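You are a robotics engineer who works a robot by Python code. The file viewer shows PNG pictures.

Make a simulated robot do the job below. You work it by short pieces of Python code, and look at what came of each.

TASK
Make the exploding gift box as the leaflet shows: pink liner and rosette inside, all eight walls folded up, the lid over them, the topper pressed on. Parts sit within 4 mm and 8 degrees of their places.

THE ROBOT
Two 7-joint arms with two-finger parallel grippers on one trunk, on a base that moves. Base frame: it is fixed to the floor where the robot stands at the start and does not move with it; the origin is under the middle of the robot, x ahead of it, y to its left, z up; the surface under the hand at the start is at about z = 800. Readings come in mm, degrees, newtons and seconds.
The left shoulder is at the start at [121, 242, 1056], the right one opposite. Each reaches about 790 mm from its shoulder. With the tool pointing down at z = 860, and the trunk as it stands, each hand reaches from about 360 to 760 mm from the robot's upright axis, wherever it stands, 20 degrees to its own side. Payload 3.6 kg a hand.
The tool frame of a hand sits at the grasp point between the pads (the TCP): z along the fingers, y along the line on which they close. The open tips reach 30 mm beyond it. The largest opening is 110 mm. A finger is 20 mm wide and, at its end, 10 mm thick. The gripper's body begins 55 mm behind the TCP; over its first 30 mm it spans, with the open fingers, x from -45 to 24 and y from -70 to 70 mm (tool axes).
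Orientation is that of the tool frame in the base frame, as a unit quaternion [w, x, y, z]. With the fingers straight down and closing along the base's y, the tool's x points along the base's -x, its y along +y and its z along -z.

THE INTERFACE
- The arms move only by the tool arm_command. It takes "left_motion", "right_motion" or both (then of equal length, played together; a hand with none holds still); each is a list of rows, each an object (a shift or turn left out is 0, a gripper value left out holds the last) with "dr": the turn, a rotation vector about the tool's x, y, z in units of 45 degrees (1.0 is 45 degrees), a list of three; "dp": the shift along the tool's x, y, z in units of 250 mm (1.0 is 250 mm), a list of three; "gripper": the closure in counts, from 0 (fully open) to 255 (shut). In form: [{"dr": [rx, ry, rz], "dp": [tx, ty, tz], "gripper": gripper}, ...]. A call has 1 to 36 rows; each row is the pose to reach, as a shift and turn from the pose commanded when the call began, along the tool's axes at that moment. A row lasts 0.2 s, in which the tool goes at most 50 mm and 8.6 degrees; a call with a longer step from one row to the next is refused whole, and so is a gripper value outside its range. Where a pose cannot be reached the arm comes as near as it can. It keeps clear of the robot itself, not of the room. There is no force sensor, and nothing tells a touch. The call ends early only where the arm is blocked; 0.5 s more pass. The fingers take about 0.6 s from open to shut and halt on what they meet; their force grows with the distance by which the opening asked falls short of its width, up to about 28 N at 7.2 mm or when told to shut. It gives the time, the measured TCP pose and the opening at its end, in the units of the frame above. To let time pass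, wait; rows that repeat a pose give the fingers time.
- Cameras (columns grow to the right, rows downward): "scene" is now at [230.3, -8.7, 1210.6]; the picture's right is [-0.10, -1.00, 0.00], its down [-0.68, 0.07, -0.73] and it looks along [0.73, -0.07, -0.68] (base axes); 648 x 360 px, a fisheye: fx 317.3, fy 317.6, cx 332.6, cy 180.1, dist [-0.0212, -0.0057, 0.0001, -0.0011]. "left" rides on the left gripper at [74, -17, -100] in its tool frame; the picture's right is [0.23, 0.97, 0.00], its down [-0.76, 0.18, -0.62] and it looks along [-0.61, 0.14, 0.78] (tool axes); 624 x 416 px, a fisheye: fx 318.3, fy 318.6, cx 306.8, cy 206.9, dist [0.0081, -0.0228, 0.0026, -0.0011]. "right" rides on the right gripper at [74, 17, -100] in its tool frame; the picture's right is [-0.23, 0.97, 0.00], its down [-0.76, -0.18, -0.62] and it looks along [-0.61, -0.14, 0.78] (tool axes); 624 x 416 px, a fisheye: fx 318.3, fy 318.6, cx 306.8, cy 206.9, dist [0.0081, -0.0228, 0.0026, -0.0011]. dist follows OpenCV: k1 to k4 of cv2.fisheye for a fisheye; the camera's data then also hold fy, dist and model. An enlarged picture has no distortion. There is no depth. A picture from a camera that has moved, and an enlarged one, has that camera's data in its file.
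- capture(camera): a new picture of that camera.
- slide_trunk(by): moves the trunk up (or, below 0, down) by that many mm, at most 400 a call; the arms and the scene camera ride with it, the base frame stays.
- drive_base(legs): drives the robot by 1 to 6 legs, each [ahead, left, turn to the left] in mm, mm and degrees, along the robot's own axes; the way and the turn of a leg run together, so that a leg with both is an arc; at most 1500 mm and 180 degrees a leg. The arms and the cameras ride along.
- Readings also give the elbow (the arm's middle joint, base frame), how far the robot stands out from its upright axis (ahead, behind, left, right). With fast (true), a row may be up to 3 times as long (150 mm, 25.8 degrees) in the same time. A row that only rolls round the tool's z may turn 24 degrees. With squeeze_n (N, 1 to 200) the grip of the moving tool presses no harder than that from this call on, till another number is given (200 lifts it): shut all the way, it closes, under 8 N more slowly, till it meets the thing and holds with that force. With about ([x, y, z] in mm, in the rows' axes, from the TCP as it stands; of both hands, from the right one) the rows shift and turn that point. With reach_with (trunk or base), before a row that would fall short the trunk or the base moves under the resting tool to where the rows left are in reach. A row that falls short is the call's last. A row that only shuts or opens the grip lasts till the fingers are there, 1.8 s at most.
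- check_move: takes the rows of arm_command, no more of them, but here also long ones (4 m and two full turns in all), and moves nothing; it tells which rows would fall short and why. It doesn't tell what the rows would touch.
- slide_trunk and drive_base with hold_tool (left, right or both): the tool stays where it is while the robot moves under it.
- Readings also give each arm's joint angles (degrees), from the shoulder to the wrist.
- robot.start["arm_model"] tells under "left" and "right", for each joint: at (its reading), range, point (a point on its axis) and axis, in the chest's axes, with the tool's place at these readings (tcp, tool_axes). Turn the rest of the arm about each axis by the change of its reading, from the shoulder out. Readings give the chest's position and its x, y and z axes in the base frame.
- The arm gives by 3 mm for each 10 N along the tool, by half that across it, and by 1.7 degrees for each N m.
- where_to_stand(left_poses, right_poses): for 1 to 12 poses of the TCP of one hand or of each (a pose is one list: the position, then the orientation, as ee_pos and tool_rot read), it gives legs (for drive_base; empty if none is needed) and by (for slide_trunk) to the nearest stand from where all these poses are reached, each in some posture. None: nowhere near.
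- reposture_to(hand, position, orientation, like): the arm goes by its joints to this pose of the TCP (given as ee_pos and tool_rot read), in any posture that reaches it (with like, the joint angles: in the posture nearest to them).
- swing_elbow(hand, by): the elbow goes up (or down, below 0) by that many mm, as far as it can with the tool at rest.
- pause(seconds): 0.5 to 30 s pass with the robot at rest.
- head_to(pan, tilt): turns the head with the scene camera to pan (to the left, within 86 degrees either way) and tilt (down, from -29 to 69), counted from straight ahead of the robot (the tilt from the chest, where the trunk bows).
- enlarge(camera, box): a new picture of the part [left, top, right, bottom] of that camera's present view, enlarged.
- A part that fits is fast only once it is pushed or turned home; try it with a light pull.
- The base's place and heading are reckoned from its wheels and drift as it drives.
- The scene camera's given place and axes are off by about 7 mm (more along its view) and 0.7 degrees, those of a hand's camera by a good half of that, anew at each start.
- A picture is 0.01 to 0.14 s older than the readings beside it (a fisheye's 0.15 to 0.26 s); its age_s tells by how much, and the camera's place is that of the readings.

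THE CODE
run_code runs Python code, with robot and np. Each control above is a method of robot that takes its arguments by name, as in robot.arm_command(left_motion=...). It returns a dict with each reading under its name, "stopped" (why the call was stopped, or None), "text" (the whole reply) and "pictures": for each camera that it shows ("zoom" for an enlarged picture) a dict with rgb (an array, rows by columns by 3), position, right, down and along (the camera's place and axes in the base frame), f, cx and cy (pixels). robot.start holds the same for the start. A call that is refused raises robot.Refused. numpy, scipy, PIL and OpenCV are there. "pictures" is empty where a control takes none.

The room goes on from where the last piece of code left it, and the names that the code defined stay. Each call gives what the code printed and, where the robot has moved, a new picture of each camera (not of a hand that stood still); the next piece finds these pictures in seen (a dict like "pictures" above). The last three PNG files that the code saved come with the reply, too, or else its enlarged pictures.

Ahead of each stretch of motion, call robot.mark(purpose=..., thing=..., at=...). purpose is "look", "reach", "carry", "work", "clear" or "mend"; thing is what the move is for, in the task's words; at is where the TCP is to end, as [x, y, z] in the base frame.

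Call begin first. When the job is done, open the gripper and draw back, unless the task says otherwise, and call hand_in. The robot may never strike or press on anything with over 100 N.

Request:
begin()

```text
The code runs in /workdir/runs/start0.
time: 0.0
left_ee_pos: [521.3, 187.9, 1078.8]
left_tool_rot: [-0.001, -0.001, 1.0, 0.0]
left_width: 109.8
left_joint angles: [140.3, 37.0, -98.3, 92.7, 162.1, -126.1, 101.0]
left_elbow: [344.5, 403.5, 1202.1]
right_ee_pos: [461.0, -171.8, 1137.6]
right_tool_rot: [-0.001, 0.001, 1.0, 0.0]
right_width: 110.1
right_joint angles: [151.0, 36.8, -98.0, 97.3, -99.8, 131.3, -165.1]
right_elbow: [311.2, -406.8, 1239.8]
trunk travel left (down, up): [-174.0, 589.0]
robot x, y, heading: [0.9, 0.1, -0.2]
stands out: [576.0, 279.0, 476.0, 474.0]
chest position: [101.6, 0.6, 1060.5]
chest axes: [[0.9592, 0.0, -0.2828], [0.0, 1.0, 0.0], [0.2828, 0.0, 0.9592]]
head pan, tilt: [-5.6, 42.7]
at 0 s; pictures: scene, right, left
```

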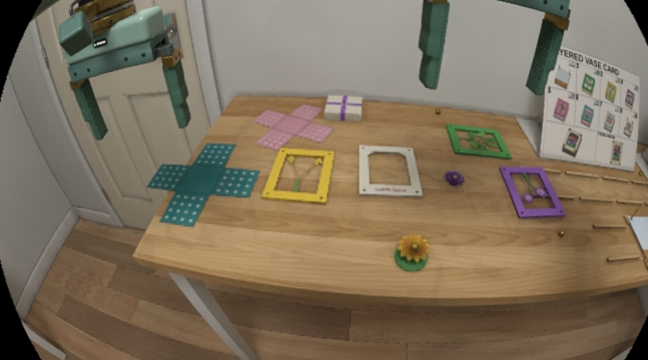

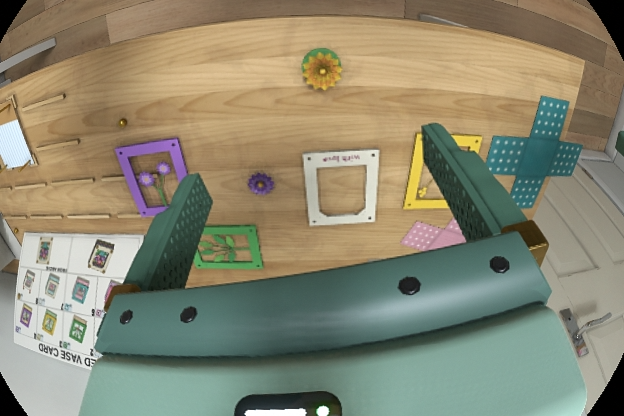

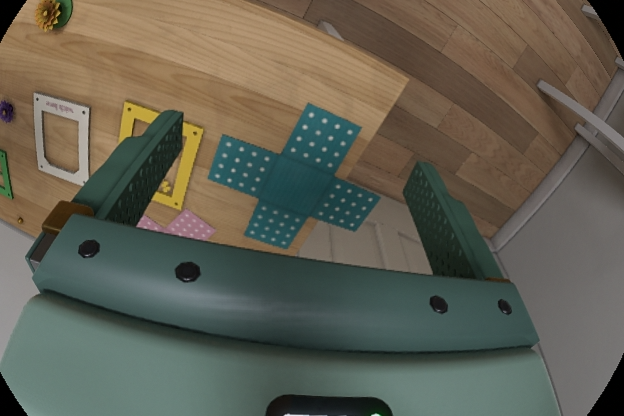

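```python
from PIL import Image
print(robot.start.keys())
print(robot.start['text'] if 'text' in robot.start else '')
for k,v in robot.start['pictures'].items():
    print(k,{a:b for a,b in v.items() if a!='rgb'})
print(robot.start['arm_model'])
r=robot.enlarge(camera='scene',box=[520,40,648,180]); Image.fromarray(r['pictures']['zoom']['rgb']).save('a.png')
print(r['text'])
r=robot.enlarge(camera='scene',box=[135,80,375,240]); Image.fromarray(r['pictures']['zoom']['rgb']).save('b.png')
r=robot.enlarge(camera='scene',box=[360,100,520,280]); Image.fromarray(r['pictures']['zoom']['rgb']).save('c.png')
print({a:b for a,b in r['pictures']['zoom'].items() if a!='rgb'})
```

```text
dict_keys(['stopped', 'text', 'time', 'left_ee_pos', 'left_tool_rot', 'left_width', 'left_joint angles', 'left_elbow', 'right_ee_pos', 'right_tool_rot', 'right_width', 'right_joint angles', 'right_elbow', 'trunk travel left (down, up)', 'robot x, y, heading', 'stands out', 'chest position', 'chest axes', 'head pan, tilt', 'pictures', 'arm_model'])
time: 0.0
left_ee_pos: [521.3, 187.9, 1078.8]
left_tool_rot: [-0.001, -0.001, 1.0, 0.0]
left_width: 109.8
left_joint angles: [140.3, 37.0, -98.3, 92.7, 162.1, -126.1, 101.0]
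left_elbow: [344.5, 403.5, 1202.1]
right_ee_pos: [461.0, -171.8, 1137.6]
right_tool_rot: [-0.001, 0.001, 1.0, 0.0]
right_width: 110.1
right_joint angles: [151.0, 36.8, -98.0, 97.3, -99.8, 131.3, -165.1]
right_elbow: [311.2, -406.8, 1239.8]
trunk travel left (down, up): [-174.0, 589.0]
robot x, y, heading: [0.9, 0.1, -0.2]
stands out: [576.0, 279.0, 476.0, 474.0]
chest position: [101.6, 0.6, 1060.5]
chest axes: [[0.9592, 0.0, -0.2828], [0.0, 1.0, 0.0], [0.2828, 0.0, 0.9592]]
head pan, tilt: [-5.6, 42.7]
scene {'position': array([ 230.3,   -8.7, 1210.6]), 'right': array([-9.740e-02, -9.952e-01,  1.000e-04]), 'down': array([-0.6753,  0.066 , -0.7346]), 'along': array([ 0.7311, -0.0716, -0.6785]), 'f': 317.3, 'cx': 332.6, 'cy': 180.1, 'fy': 317.6, 'dist': array([-0.0212, -0.0057,  0.0001, -0.0011]), 'model': 'fisheye', 'age_s': 0.234}
right {'position': array([ 387.2, -155.2, 1237.7]), 'right': array([0.227 , 0.9739, 0.0014]), 'down': array([ 0.7613, -0.1783,  0.6234]), 'along': array([ 0.6073, -0.1405, -0.7819]), 'f': 318.3, 'cx': 306.8, 'cy': 206.9, 'fy': 318.6, 'dist': array([ 0.0081, -0.0228,  0.0026, -0.0011]), 'model': 'fisheye', 'age_s': 0.205}
left {'position': array([ 447.7,  169.8, 1179. ]), 'right': array([-2.289e-01,  9.734e-01, -2.000e-04]), 'down': array([0.762 , 0.1793, 0.6223]), 'along': array([ 0.6058,  0.1422, -0.7828]), 'f': 318.3, 'cx': 306.8, 'cy': 206.9, 'fy': 318.6, 'dist': array([ 0.0081, -0.0228,  0.0026, -0.0011]), 'model': 'fisheye', 'age_s': 0.232}
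{'left': {'at': [140.29, 36.98, -98.31, 92.69, 162.14, -126.07, 100.99], 'range': [[-66.0, 170.0], [-23.0, 147.0], [-147.0, 147.0], [2.0, 144.0], [-164.0, 164.0], [-164.0, 164.0], [-172.0, 172.0]], 'point': [[19.2, 173.7, 0.1], [19.2, 241.7, 0.1], [67.0, 298.0, 57.7], [192.6, 406.3, 202.7], [251.2, 347.4, 252.1], [342.6, 187.2, 318.0], [358.1, 187.2, 265.3]], 'axis': [[0.0, -1.0, 0.0], [-0.7698, 0.0, 0.6383], [-0.51, -0.6015, -0.615], [0.7062, 0.1154, -0.6985], [-0.4667, 0.8179, -0.3366], [-0.9569, 0.1642, 0.2396], [-0.2825, -0.0002, 0.9593]], 'slides': [False, False, False, False, False, False, False], 'tcp': [396.3, 187.3, 135.8], 'tool_axes': [[-0.9593, -0.0009, -0.2825], [-0.0009, 1.0, 0.0], [0.2825, 0.0002, -0.9593]]}, 'right': {'at': [150.97, 36.81, -97.98, 97.25, -99.79, 131.26, -165.1], 'range': [[-66.0, 170.0], [-23.0, 147.0], [-147.0, 147.0], [2.0, 144.0], [-164.0, 164.0], [-164.0, 164.0], [-172.0, 172.0]], 'point': [[19.2, -173.7, 0.1], [19.2, -241.7, 0.1], [55.5, -297.8, 65.7], [152.2, -405.6, 231.8], [197.8, -340.5, 286.8], [267.7, -171.7, 357.3], [283.2, -171.7, 304.5]], 'axis': [[0.0, -1.0, 0.0], [0.8747, 0.0, -0.4847], [0.388, -0.5992, 0.7003], [-0.8259, 0.1112, 0.5527], [0.3568, 0.8621, 0.3597], [-0.0725, 0.8367, -0.5429], [0.2826, -0.0001, -0.9592]], 'slides': [False, False, False, False, False, False, False], 'tcp': [321.4, -171.7, 175.0], 'tool_axes': [[-0.9592, -0.0004, -0.2826], [-0.0003, 1.0, -0.0002], [0.2826, -0.0001, -0.9592]]}}
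0.95 times; it has an f, cx and cy of its own
{'position': array([ 230.3,   -8.7, 1210.6]), 'right': array([-9.740e-02, -9.952e-01,  1.000e-04]), 'down': array([-0.6753,  0.066 , -0.7346]), 'along': array([ 0.7311, -0.0716, -0.6785]), 'f': 959.9, 'cx': -57.9, 'cy': 285.4, 'age_s': 0.234}
at 0 s; pictures: a.png, b.png, c.png
```

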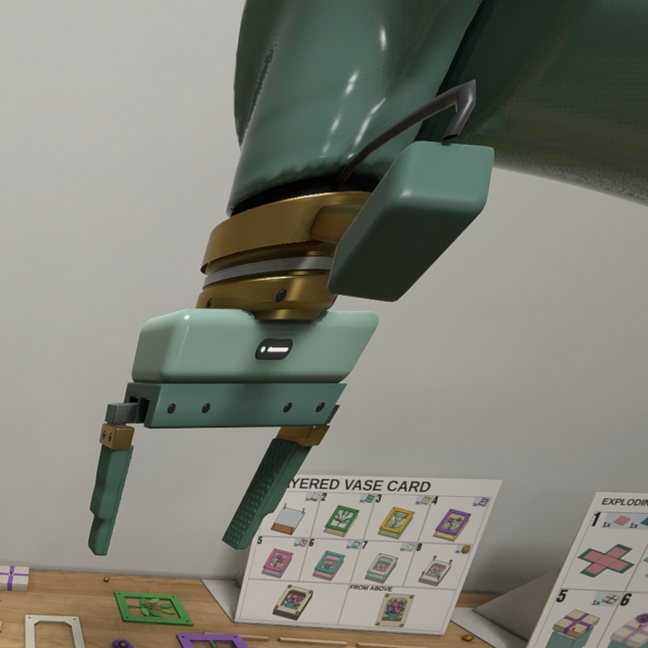

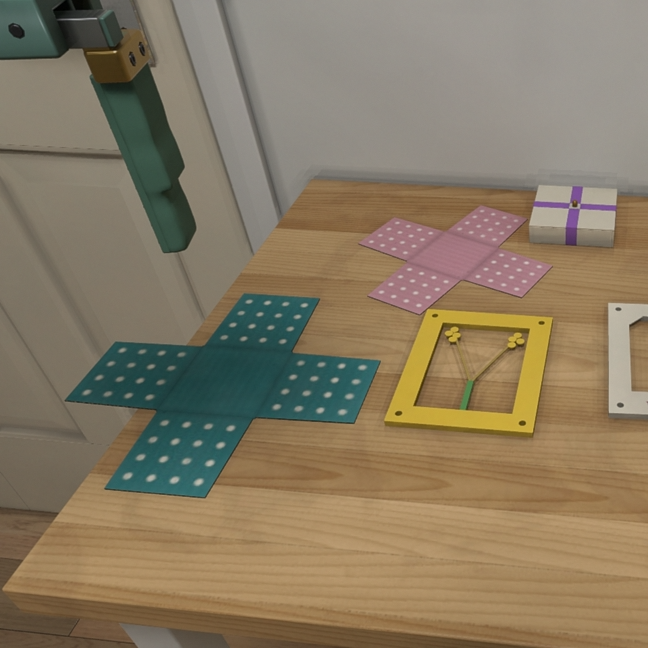

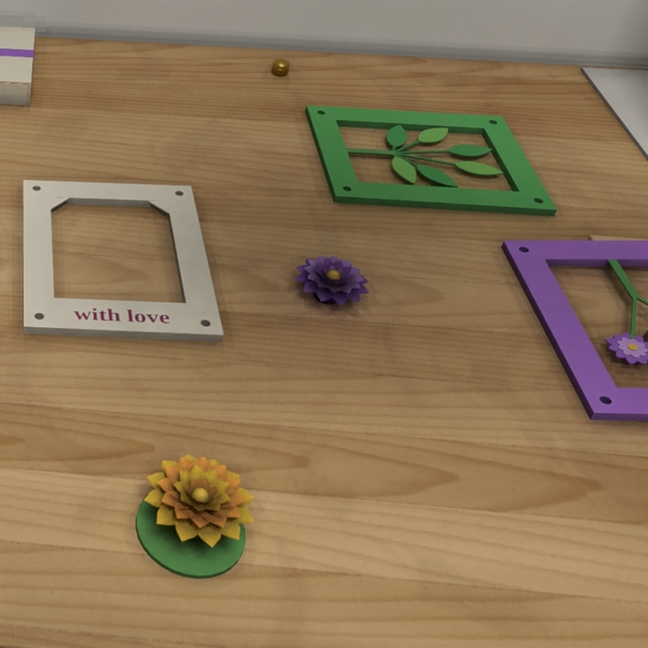

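```python
robot.mark(purpose="look",thing="leaflet",at=[461,-172,1138])
r=robot.head_to(pan=-48,tilt=30)
print(r['text'])
```

```text
time: 1.5
left_ee_pos: [521.0, 188.0, 1079.2]
left_tool_rot: [-0.001, -0.001, 1.0, 0.0]
left_width: 109.8
left_joint angles: [140.4, 37.0, -98.3, 92.7, 162.3, -126.1, 101.0]
left_elbow: [344.5, 403.5, 1202.1]
right_ee_pos: [460.8, -171.7, 1138.1]
right_tool_rot: [-0.001, 0.001, 1.0, 0.0]
right_width: 110.1
right_joint angles: [151.0, 36.8, -98.0, 97.2, -99.8, 131.3, -165.2]
right_elbow: [314.7, -406.8, 1241.6]
trunk travel left (down, up): [-174.0, 589.0]
robot x, y, heading: [0.9, 0.1, -0.2]
stands out: [576.0, 279.0, 476.0, 474.0]
chest position: [101.6, 0.6, 1060.5]
chest axes: [[0.9592, 0.0, -0.2828], [0.0, 1.0, 0.0], [0.2828, 0.0, 0.9592]]
head pan, tilt: [-48.0, 29.9]
at 1 s; pictures: scene
```

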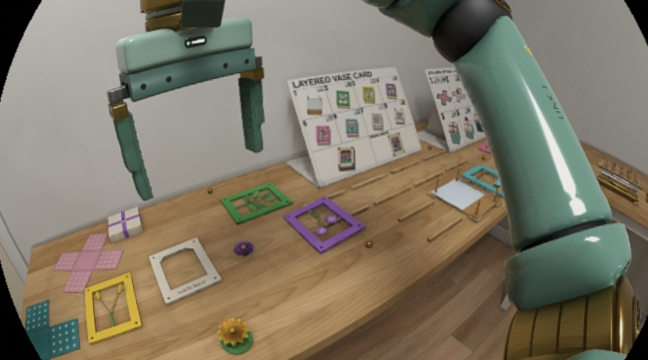

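```python
def zoom(cam,box,name):
    r=robot.enlarge(camera=cam,box=box); p=r['pictures']['zoom']; Image.fromarray(p['rgb']).save(name); return p
p=zoom('scene',[415,60,505,155],'a.png')
p=zoom('right',[0,100,100,300],'b.png')
p=zoom('scene',[400,120,560,260],'c.png')
```

```text
at 1 s; pictures: a.png, b.png, c.png
```

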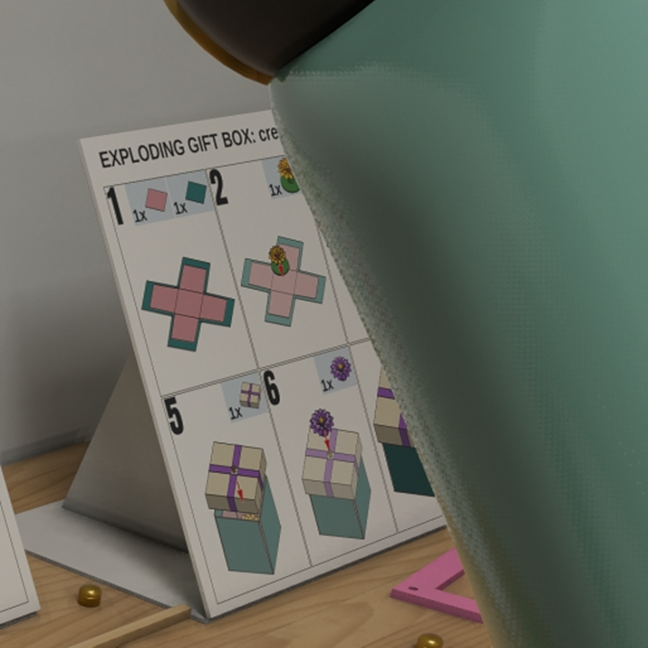

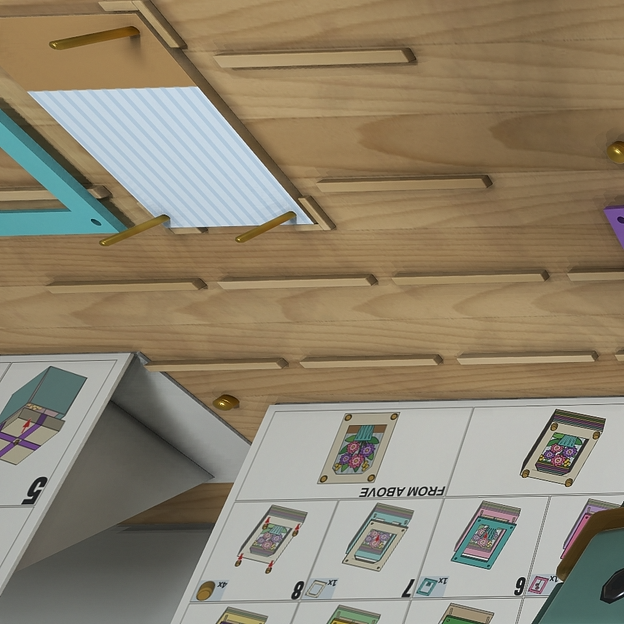

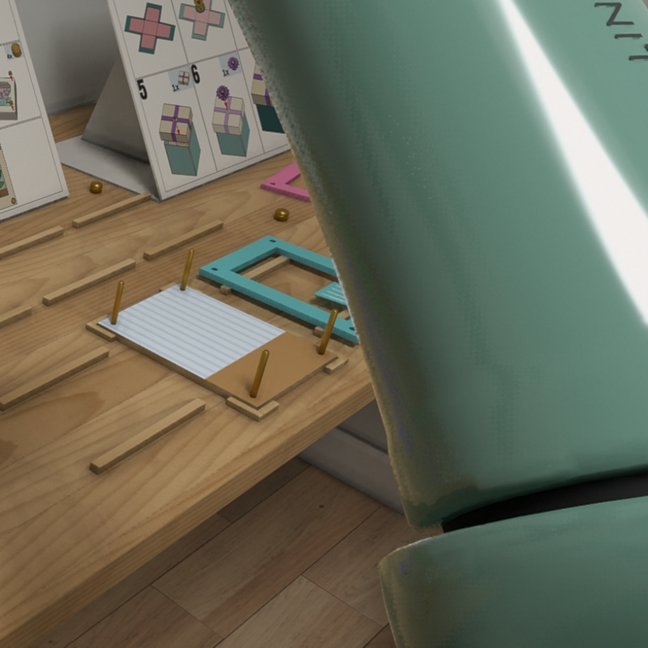

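```python
robot.mark(purpose="look",thing="leaflet",at=[461,-172,1138])
r=robot.swing_elbow(hand='right',by=-200)
print(r['text'])
p=zoom('scene',[415,55,535,175],'a.png')
```

```text
time: 2.5
left_ee_pos: [521.3, 188.0, 1079.1]
left_tool_rot: [-0.001, -0.001, 1.0, 0.0]
left_width: 109.8
left_joint angles: [140.4, 37.0, -98.3, 92.6, 162.3, -126.2, 101.0]
left_elbow: [344.5, 403.5, 1202.1]
right_ee_pos: [461.1, -171.9, 1138.0]
right_tool_rot: [-0.001, 0.001, 1.0, 0.0]
right_width: 110.1
right_joint angles: [140.4, 36.9, -83.3, 97.1, -116.1, 145.9, -170.2]
right_elbow: [341.3, -403.5, 1209.1]
right hand out of reach, approached as far as the arm can: row 1
trunk travel left (down, up): [-174.0, 589.0]
robot x, y, heading: [0.9, 0.1, -0.2]
stands out: [576.0, 279.0, 476.0, 473.0]
chest position: [102.9, 0.4, 1059.8]
chest axes: [[0.959, 0.0, -0.2835], [0.0, 1.0, 0.0], [0.2835, 0.0, 0.959]]
head pan, tilt: [-48.0, 29.9]
at 3 s; pictures: scene, a.png
```

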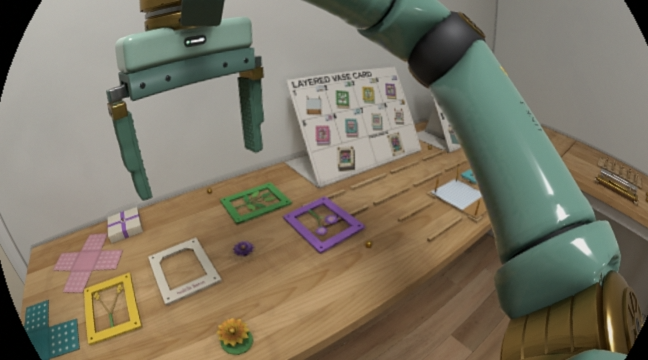

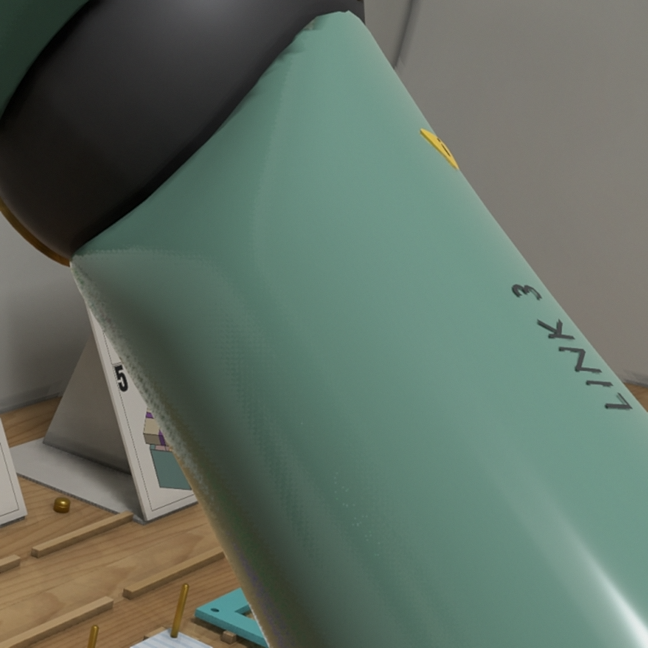

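```python
from scipy.spatial.transform import Rotation as Rot
import cv2
AM=robot.start['arm_model']
def fk(hand,q,st):
    m=AM[hand]; R=np.eye(3); t=np.zeros(3); pts=[]
    for i in range(7):
        p=np.array(m['point'][i]); a=np.array(m['axis'][i]); a=a/np.linalg.norm(a)
        pts.append(R@p+t)
        Ri=Rot.from_rotvec(a*np.radians(q[i]-m['at'][i])).as_matrix()
        t=R@(p-Ri@p)+t; R=R@Ri
    tcp=R@np.array(m['tcp'])+t; ax=R@np.array(m['tool_axes']).T
    C=np.array(st['chest axes']).T; c=np.array(st['chest position'])
    return C@tcp+c, C@ax, [C@p+c for p in pts]
st=r
print(fk('right',r['right_joint angles'],r))
def proj(p,P):
    P=np.atleast_2d(np.array(P,float)); d=P-p['position']
    x=d@p['right'];y=d@p['down'];z=d@p['along']
    if p.get('model')=='fisheye':
        rr=np.hypot(x,y); th=np.arctan2(rr,z); k=p['dist']
        td=th*(1+k[0]*th**2+k[1]*th**4+k[2]*th**6+k[3]*th**8)
        s=td/np.maximum(rr,1e-9)
        return np.c_[p['cx']+p['f']*x*s,p['cy']+p['fy']*y*s]
    return np.c_[p['cx']+p['f']*x/z,p['cy']+p.get('fy',p['f'])*y/z]
def ray(p,uv):
    u,v=uv; x=(u-p['cx'])/p['f']; y=(v-p['cy'])/p.get('fy',p['f'])
    if p.get('model')=='fisheye':
        td=np.hypot(x,y); th=td; k=p['dist']
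        for _ in range(30): th=td/(1+k[0]*th**2+k[1]*th**4+k[2]*th**6+k[3]*th**8)
        s=np.sin(th)/max(td,1e-9); d=np.array([x*s,y*s,np.cos(th)])
    else: d=np.array([x,y,1.]); 
    d=d[0]*np.array(p['right'])+d[1]*np.array(p['down'])+d[2]*np.array(p['along'])
    return d/np.linalg.norm(d)
def onz(p,uv,z):
    d=ray(p,uv); o=np.array(p['position']); return o+d*(z-o[2])/d[2]
S=seen['scene']
from scipy.optimize import least_squares
T0,R0,_=fk('right',r['right_joint angles'],r)
q=np.array(r['right_joint angles'])
for q3 in [-83,-98,-110,-120,-130,-140]:
    def f(x):
        qq=np.insert(x,2,q3); T,R,_=fk('right',qq,r)
        return np.r_[T-T0,100*Rot.from_matrix(R0.T@R).as_rotvec()]
    s=least_squares(f,np.delete(q,2)); q=np.insert(s.x,2,q3)
    T,R,pts=fk('right',q,r)
    print(q.round(0),pts[3].round(0),proj(S,[pts[1],(pts[1]+pts[3])/2,pts[3],pts[5]]).round(0).tolist())
```

```text
(array([ 460.52397713, -171.45684926, 1137.82099165]), array([[-9.99990192e-01,  3.26883102e-04, -5.89608441e-04],
       [ 2.70538243e-04,  9.99999487e-01,  1.03189096e-03],
       [ 5.89847959e-04,  1.02470290e-03, -9.99989622e-01]]), [array([ 121.34115, -173.3    , 1054.4527 ]), array([ 121.34115, -241.3    , 1054.4527 ]), array([ 183.42333237, -297.51769907, 1096.33266609]), array([ 340.81472865, -405.54381371, 1206.42903931]), array([ 393.22432512, -340.51686383, 1255.08468956]), array([ 460.64425603, -171.67672266, 1327.87056573]), array([ 460.5588351 , -171.60964889, 1272.84112406])])
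[ 140.   37.  -83.   97. -116.  146. -170.] [ 341. -405. 1206.] [[580.0, 347.0], [517.0, 163.0], [446.0, 45.0], [179.0, -79.0]]
[ 151.   37.  -98.   97. -100.  131. -165.] [ 314. -405. 1240.] [[580.0, 347.0], [537.0, 150.0], [471.0, 18.0], [179.0, -79.0]]
[ 160.   35. -110.   97.  -88.  122. -164.] [ 291. -398. 1266.] [[580.0, 347.0], [553.0, 140.0], [492.0, -4.0], [179.0, -79.0]]
[ 167.   32. -120.   97.  -79.  115. -165.] [ 271. -387. 1288.] [[580.0, 347.0], [568.0, 132.0], [509.0, -24.0], [179.0, -79.0]]
[ 173.   28. -130.   97.  -70.  108. -168.] [ 250. -370. 1309.] [[580.0, 347.0], [584.0, 126.0], [527.0, -45.0], [179.0, -79.0]]
[ 179.   23. -140.   97.  -60.  102. -172.] [ 229. -346. 1330.] [[580.0, 347.0], [602.0, 121.0], [546.0, -70.0], [179.0, -79.0]]
at 3 s; pictures: none, as the robot has not moved
```

```python
robot.mark(purpose="look",thing="leaflet",at=[461,-172,1138])
r=robot.swing_elbow(hand='right',by=80)
print(r['text'])
p=zoom('scene',[418,58,513,153],'a.png')
```

```text
time: 4.0
left_ee_pos: [521.6, 187.8, 1078.7]
left_tool_rot: [-0.001, 0.0, 1.0, 0.0]
left_width: 109.8
left_joint angles: [140.4, 36.9, -98.3, 92.6, 162.2, -126.1, 101.0]
left_elbow: [343.4, 407.5, 1199.5]
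right_ee_pos: [461.1, -172.0, 1137.6]
right_tool_rot: [-0.001, 0.001, 1.0, 0.0]
right_width: 110.1
right_joint angles: [165.8, 32.8, -118.7, 97.2, -80.6, 115.5, -165.1]
right_elbow: [272.8, -391.0, 1286.3]
trunk travel left (down, up): [-174.0, 589.0]
robot x, y, heading: [0.9, 0.1, -0.2]
stands out: [577.0, 279.0, 476.0, 465.0]
chest position: [103.0, 0.2, 1060.0]
chest axes: [[0.959, 0.0, -0.2834], [0.0, 1.0, 0.0001], [0.2834, -0.0002, 0.959]]
head pan, tilt: [-48.0, 29.9]
at 4 s; pictures: scene, a.png
```

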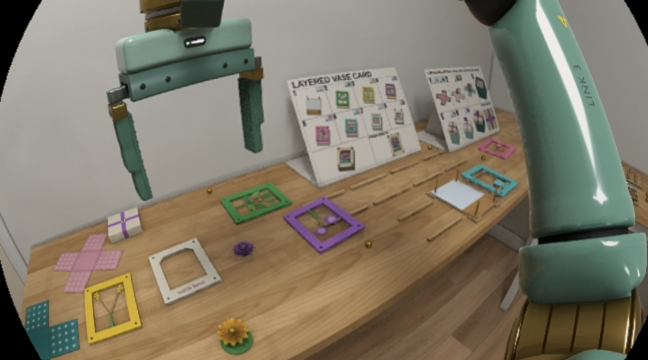

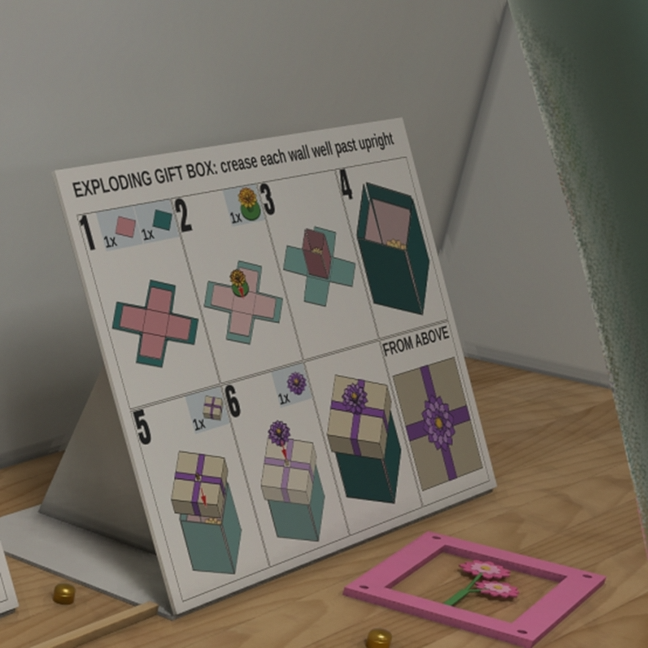

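```python
p=zoom('scene',[426,76,466,116],'a.png')
p=zoom('scene',[452,72,492,112],'b.png')
p=zoom('scene',[438,98,498,148],'c.png')
```

```text
at 4 s; pictures: a.png, b.png, c.png
```

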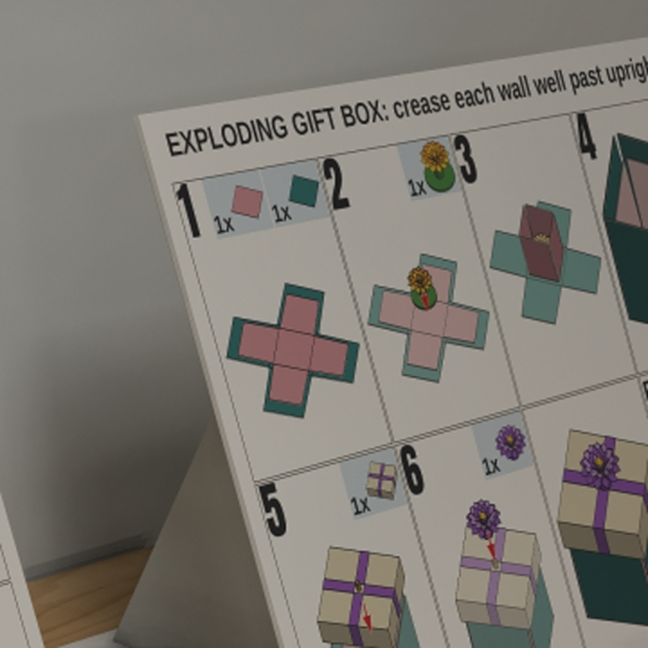

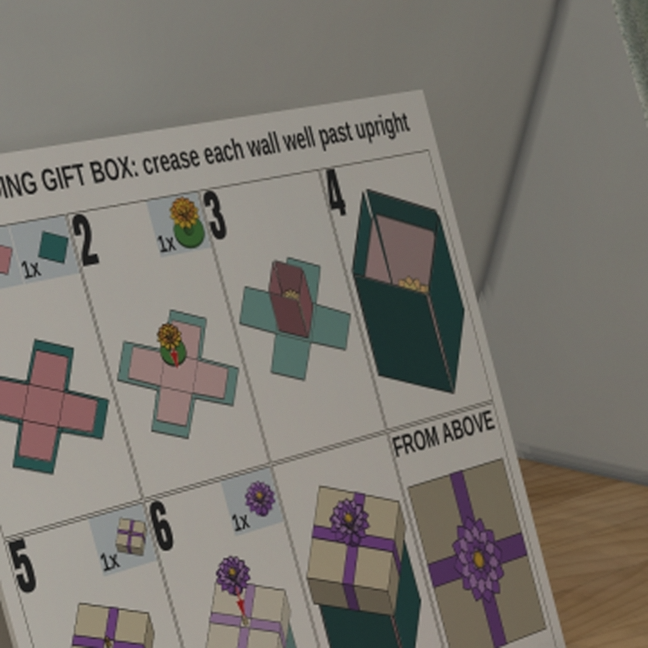

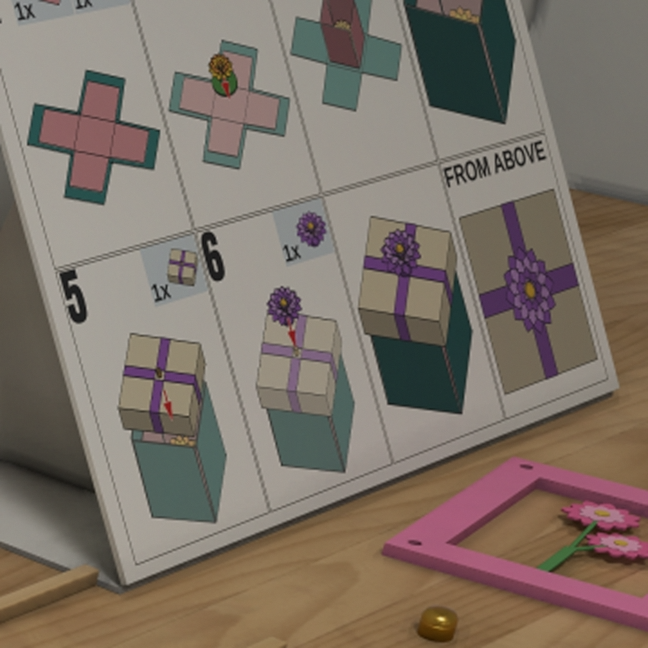

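```python
robot.mark(purpose="look",thing="pink liner",at=[521,188,1079])
r=robot.head_to(pan=15,tilt=42)
print(r['text'])
```

```text
time: 5.7
left_ee_pos: [521.5, 188.0, 1078.7]
left_tool_rot: [-0.001, -0.001, 1.0, 0.0]
left_width: 109.8
left_joint angles: [140.4, 37.0, -98.3, 92.6, 162.2, -126.1, 101.0]
left_elbow: [343.4, 407.5, 1199.5]
right_ee_pos: [461.1, -171.8, 1137.6]
right_tool_rot: [-0.001, 0.001, 1.0, 0.0]
right_width: 110.1
right_joint angles: [165.7, 32.8, -118.6, 97.2, -80.7, 115.6, -165.1]
right_elbow: [273.2, -390.0, 1287.1]
trunk travel left (down, up): [-174.0, 589.0]
robot x, y, heading: [0.9, 0.1, -0.2]
stands out: [577.0, 279.0, 476.0, 465.0]
chest position: [103.0, 0.4, 1060.0]
chest axes: [[0.959, 0.0, -0.2834], [0.0, 1.0, 0.0], [0.2834, 0.0, 0.959]]
head pan, tilt: [15.0, 42.1]
at 6 s; pictures: scene
```

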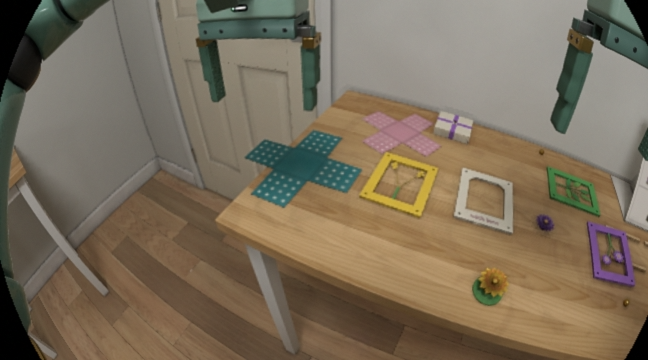

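```python
Z={}
Z['teal_s']=zoom('scene',[240,105,370,235],'a.png')
Z['pink_s']=zoom('scene',[355,90,445,180],'b.png')
Z['teal_l']=zoom('left',[200,90,390,260],'c.png')
```

```text
at 6 s; pictures: a.png, b.png, c.png
```

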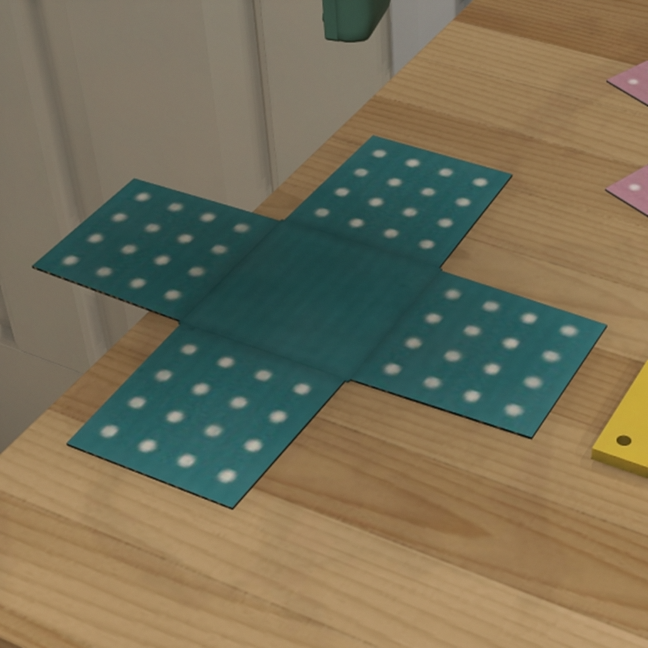

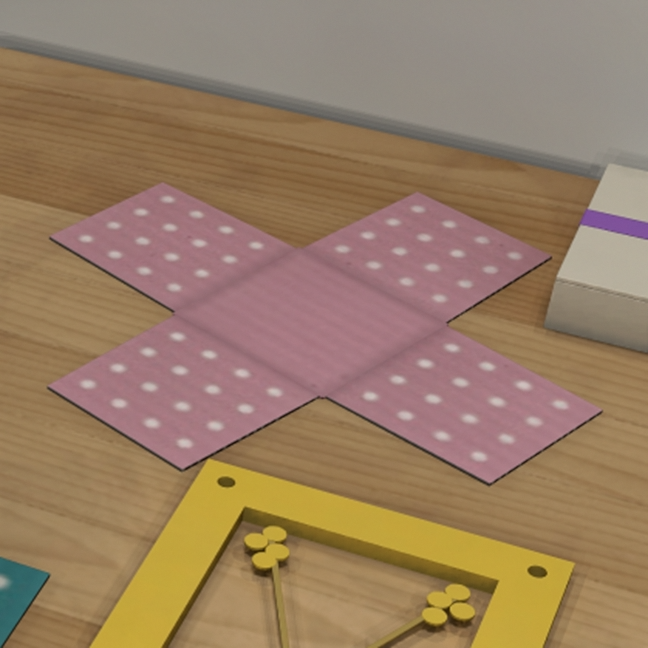

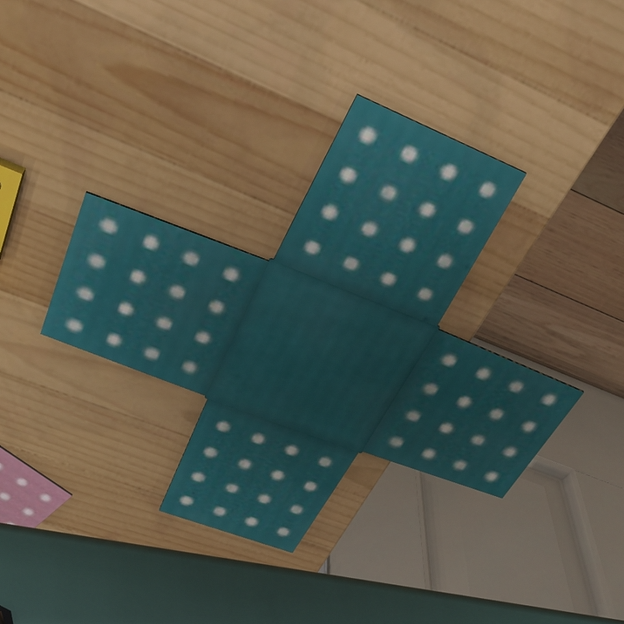

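```python
def tri(obs):
    A=np.zeros((3,3));b=np.zeros(3)
    for p,uv in obs:
        d=ray(p,uv);M=np.eye(3)-np.outer(d,d);A+=M;b+=M@np.array(p['position'])
    X=np.linalg.solve(A,b)
    e=[np.linalg.norm(np.cross(X-np.array(p['position']),ray(p,uv))) for p,uv in obs]
    return X,np.round(e,1)
np.set_printoptions(suppress=True,precision=1,linewidth=150)
ts=[(66,445),(232,507),(347,379),(531,436),(607,325),(441,267),(513,175),(373,136),(283,220),(134,179),(32,266),(180,320)]
tl=[(526,173),(358,95),(274,259),(87,193),(41,333),(206,397),(160,510),(293,552),(360,452),(502,498),(583,392),(439,327)]
for a,b in zip(ts,tl):
    X,e=tri([(Z['teal_s'],a),(Z['teal_l'],b)])
    print(X,e,onz(Z['teal_s'],a,801),onz(Z['teal_l'],b,801))
ps=[(47,386),(182,468),(322,396),(489,483),(603,411),(446,323),(552,257),(418,192),(302,248),(163,182),(49,237),(175,313)]
for a in ps: print(onz(Z['pink_s'],a,801))
Z['lid_s']=zoom('scene',[425,100,485,160],'a.png')
Z['ros_s']=zoom('scene',[465,260,515,310],'b.png')
Z['top_s']=zoom('scene',[530,207,560,237],'c.png')
```

```text
[598.4 283.1 791.1] [2.3 2.3] [588.4 278.8 801. ] [595.8 278.4 801. ]
[580.1 205.3 796.3] [2.4 2.4] [574.5 205.  801. ] [580.  202.9 801. ]
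[659.9 186.1 796.3] [2.9 2.9] [652.4 186.1 801. ] [659.4 183.8 801. ]
[643.7 104.4 800.7] [3.8 3.8] [639.6 106.7 801. ] [646.5 101.5 801. ]
[718.2  88.5 801.1] [4.6 4.6] [712.9  91.  801. ] [722.5  85.  801. ]
[740.1 167.8 798.8] [4. 4.] [732.9 169.2 801. ] [742.1 165.  801. ]
[822.1 154.3 797.2] [5. 5.] [810.  155.2 801. ] [823.8 151.3 801. ]
[842.  231.4 793.4] [4.8 4.8] [824.8 229.6 801. ] [839.2 227.3 801. ]
[763.6 251.3 791.6] [3.9 3.9] [747.8 248.4 801. ] [759.2 246.8 801. ]
[784.4 337.5 784.7] [3.7 3.7] [760.3 327.8 801. ] [773.1 328.1 801. ]
[705.2 352.9 786.1] [2.7 2.7] [687.  343.5 801. ] [696.9 343.8 801. ]
[679.9 268.7 793.1] [2.6 2.6] [669.5 265.9 801. ] [676.9 264.7 801. ]
[810.  110.7 801. ]
[776.1  59.5 801. ]
[828.4  19.4 801. ]
[793.7 -37.2 801. ]
[844.1 -72.7 801. ]
[884.7 -18.8 801. ]
[939.8 -54.4 801. ]
[975.2  -3.3 801. ]
[922.2  35.9 801. ]
[957.2  93.4 801. ]
[905.5 128.6 801. ]
[866.2  75.2 801. ]
at 6 s; pictures: a.png, b.png, c.png
```

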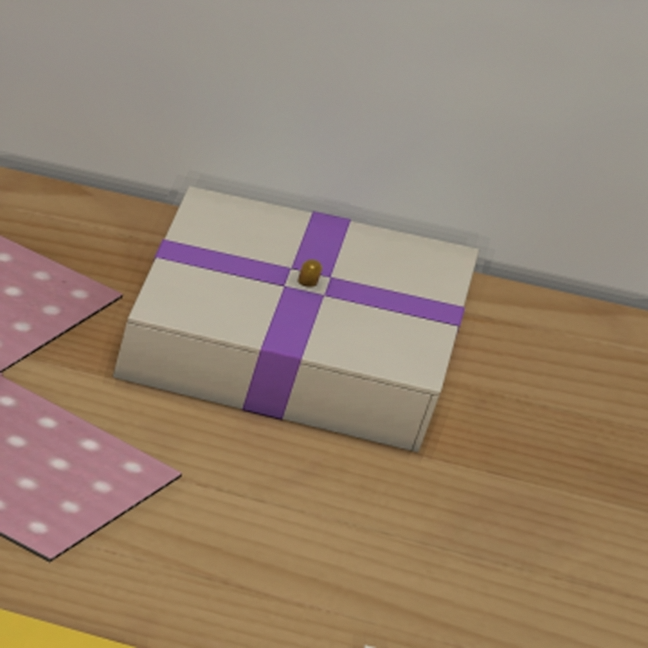

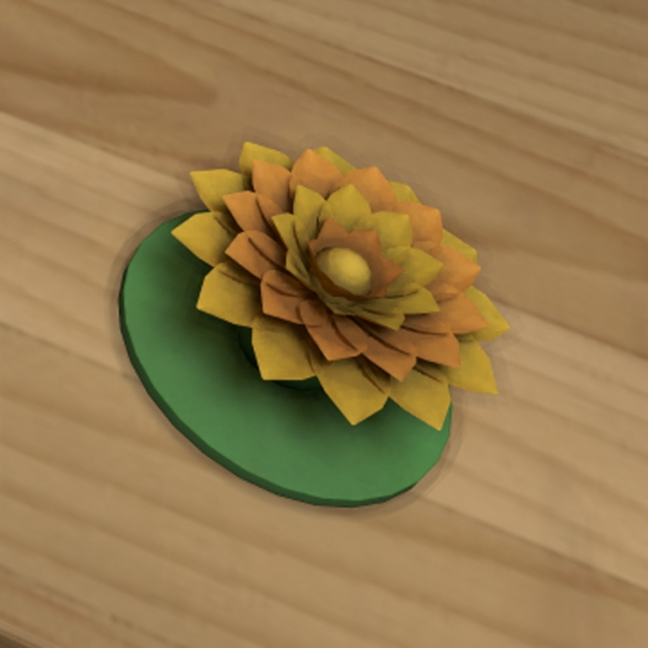

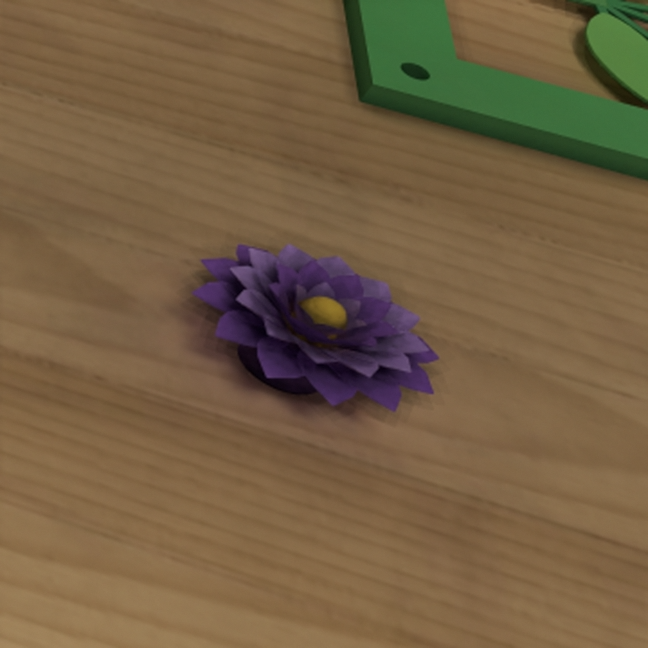

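```python
p=zoom('scene',[292,75,332,115],'a.png')
Z['fl1']=zoom('left',[135,95,205,165],'b.png')
Z['fl2']=zoom('left',[390,150,460,220],'c.png')
S=seen['scene']
for uv in [(216,218),(350,90),(480,338),(330,275),(600,165),(440,108)]: print(uv,onz(S,uv,798))
print('leg foot',onz(S,(293,352),0))
print('ros',onz(Z['ros_s'],(288,355),801),'top',onz(Z['top_s'],(300,355),798))
print('lid',[onz(Z['lid_s'],uv,798) for uv in [(115,376),(418,452)]],[onz(Z['lid_s'],uv,826) for uv in [(128,320),(440,392),(478,247),(190,185)]])
```

```text
(216, 218) [517.4 318.2 798. ]
(350, 90) [1067.2  194.8  798. ]
(480, 338) [ 403.4 -144.9  798. ]
(330, 275) [464.8  90.6 798. ]
(600, 165) [ 932.1 -586.3  798. ]
(440, 108) [1040.9  -72.4  798. ]
leg foot [535.9 262.8   0. ]
ros [ 483.8 -156.7  801. ] top [ 647.2 -294.7  798. ]
lid [array([896.7, -53.2, 798. ]), array([ 878.4, -140.2,  798. ])] [array([882.9, -51.2, 826. ]), array([ 866.8, -137.2,  826. ]), array([ 953.6, -154.5,  826. ]), array([970.3, -69. , 826. ])]
at 6 s; pictures: a.png, b.png, c.png
```

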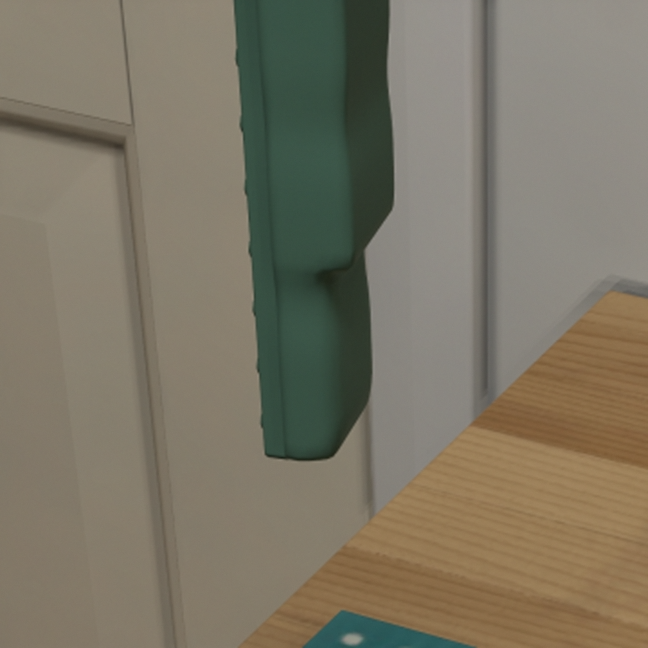

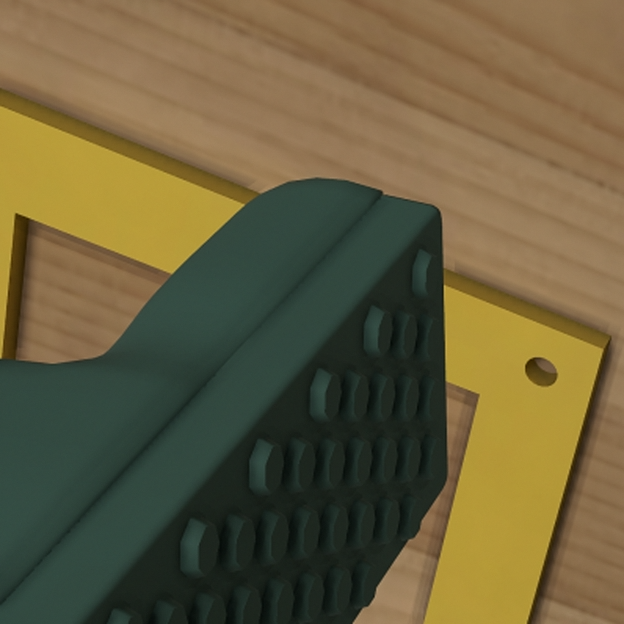

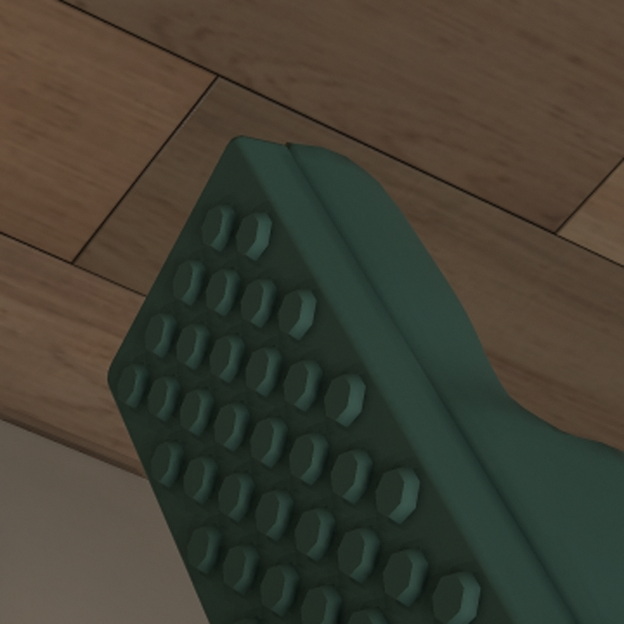

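```python
S=robot.capture(camera='scene')['pictures']['scene']
Zw=zoom('scene',[215,70,480,260],'w.png')
def ortho(p,z,x0,x1,y0,y1,s,name=None):
    xs=np.arange(x1,x0,-1/s); ys=np.arange(y1,y0,-1/s)
    X,Y=np.meshgrid(xs,ys,indexing='ij')
    uv=proj(p,np.c_[X.ravel(),Y.ravel(),np.full(X.size,z)]).astype(np.float32)
    im=cv2.remap(p['rgb'],uv[:,0].reshape(X.shape),uv[:,1].reshape(X.shape),cv2.INTER_CUBIC)
    if name:
        im=im.copy()
        for x in range(int(np.ceil(x0/50)*50),int(x1),50):
            i=int((x1-x)*s); cv2.line(im,(0,i),(8,i),(255,0,0),1); cv2.putText(im,str(x),(10,i+4),0,0.4,(255,0,0),1)
        for y in range(int(np.ceil(y0/50)*50),int(y1),50):
            j=int((y1-y)*s); cv2.line(im,(j,0),(j,8),(255,0,0),1); cv2.putText(im,str(y),(j-10,20),0,0.4,(255,0,0),1)
        Image.fromarray(im).save(name)
    return im
ortho(Zw,797,440,1080,-200,400,1.6,'a.png')
def Rz(a): return Rot.from_euler('z',a,degrees=True).as_matrix()
def Rdown(xdir):
    a=np.radians(xdir); x=np.array([np.cos(a),np.sin(a),0]); z=np.array([0,0,-1.]); return np.c_[x,np.cross(z,x),z]
def quat(R):
    q=Rot.from_matrix(R).as_quat(); return [q[3],q[0],q[1],q[2]]
def Rq(q): return Rot.from_quat([q[1],q[2],q[3],q[0]]).as_matrix()
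def pose(p,R): return [float(x) for x in list(p)+quat(R)]
print(robot.where_to_stand(right_poses=[pose([836,55,830],Rdown(145)),pose([662,225,830],Rdown(168)),pose([484,-157,850],Rdown(168)),pose([918,-103,840],Rdown(168)),pose([647,-295,830],Rdown(168))],left_poses=[pose([826,190,830],Rdown(168)),pose([592,240,830],Rdown(168))]))
```

```text
{'stopped': None, 'text': 'legs: [[225.0, 300.0, 0.0]]\nby: -100.0', 'legs': [[225.0, 300.0, 0.0]], 'by': -100.0, 'pictures': {}}
at 6 s; pictures: scene, w.png, a.png
```

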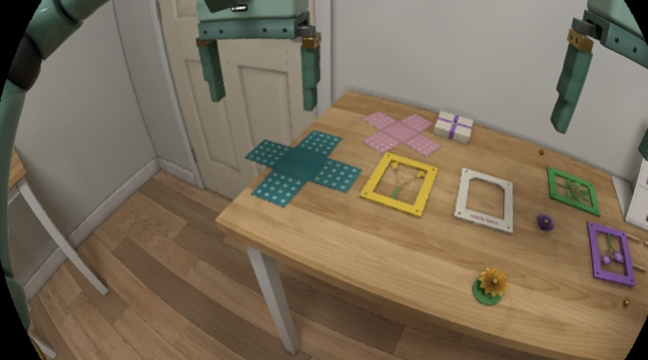

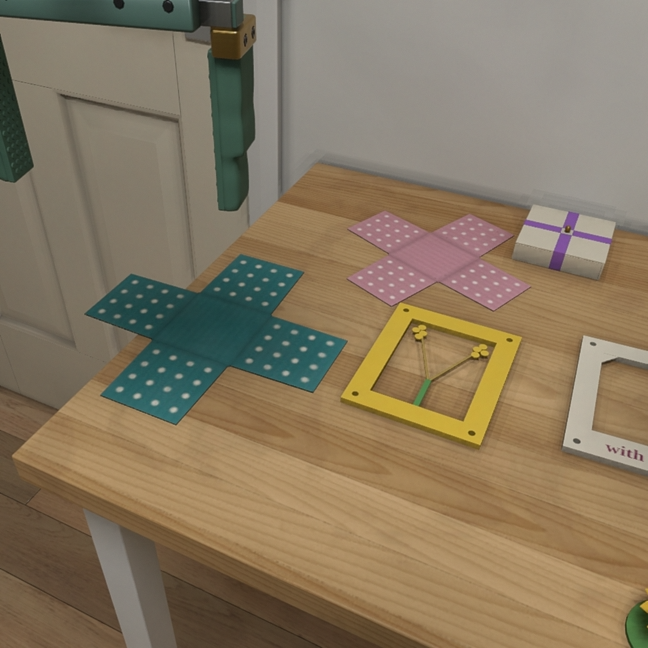

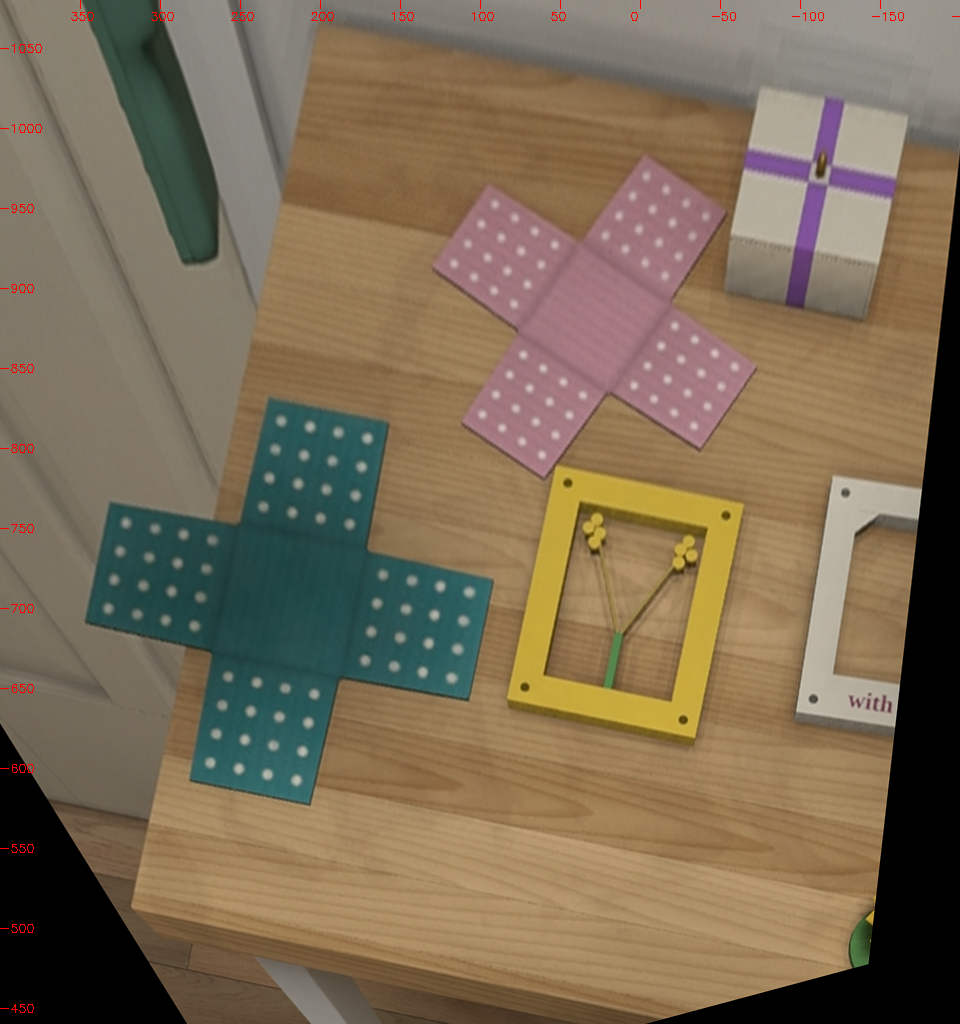

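```python
P0={}
P0['s15']=S
for cam in ['left','right']: P0[cam]=robot.capture(camera=cam)['pictures'][cam]
Z['ros_r']=zoom('right',[290,38,355,103],'b.png')
Z['top_r']=zoom('right',[238,160,284,206],'c.png')
Z['ros_l']=zoom('left',[22,0,82,45],'d.png')
robot.mark(purpose="look",thing="table",at=[521,188,1079])
r=robot.head_to(pan=15,tilt=68)
print(r['text'])
```

```text
time: 7.0
left_ee_pos: [521.5, 188.0, 1078.7]
left_tool_rot: [-0.001, -0.001, 1.0, 0.0]
left_width: 109.8
left_joint angles: [140.4, 37.0, -98.3, 92.6, 162.2, -126.1, 101.0]
left_elbow: [343.4, 407.5, 1199.5]
right_ee_pos: [461.1, -171.8, 1137.6]
right_tool_rot: [-0.001, 0.001, 1.0, 0.0]
right_width: 110.1
right_joint angles: [165.7, 32.8, -118.6, 97.2, -80.7, 115.6, -165.1]
right_elbow: [273.2, -390.0, 1287.1]
trunk travel left (down, up): [-174.0, 589.0]
robot x, y, heading: [0.9, 0.1, -0.2]
stands out: [577.0, 279.0, 476.0, 465.0]
chest position: [103.0, 0.4, 1060.0]
chest axes: [[0.959, 0.0, -0.2834], [0.0, 1.0, 0.0], [0.2834, 0.0, 0.959]]
head pan, tilt: [15.0, 67.9]
at 7 s; pictures: scene, b.png, c.png, d.png
```

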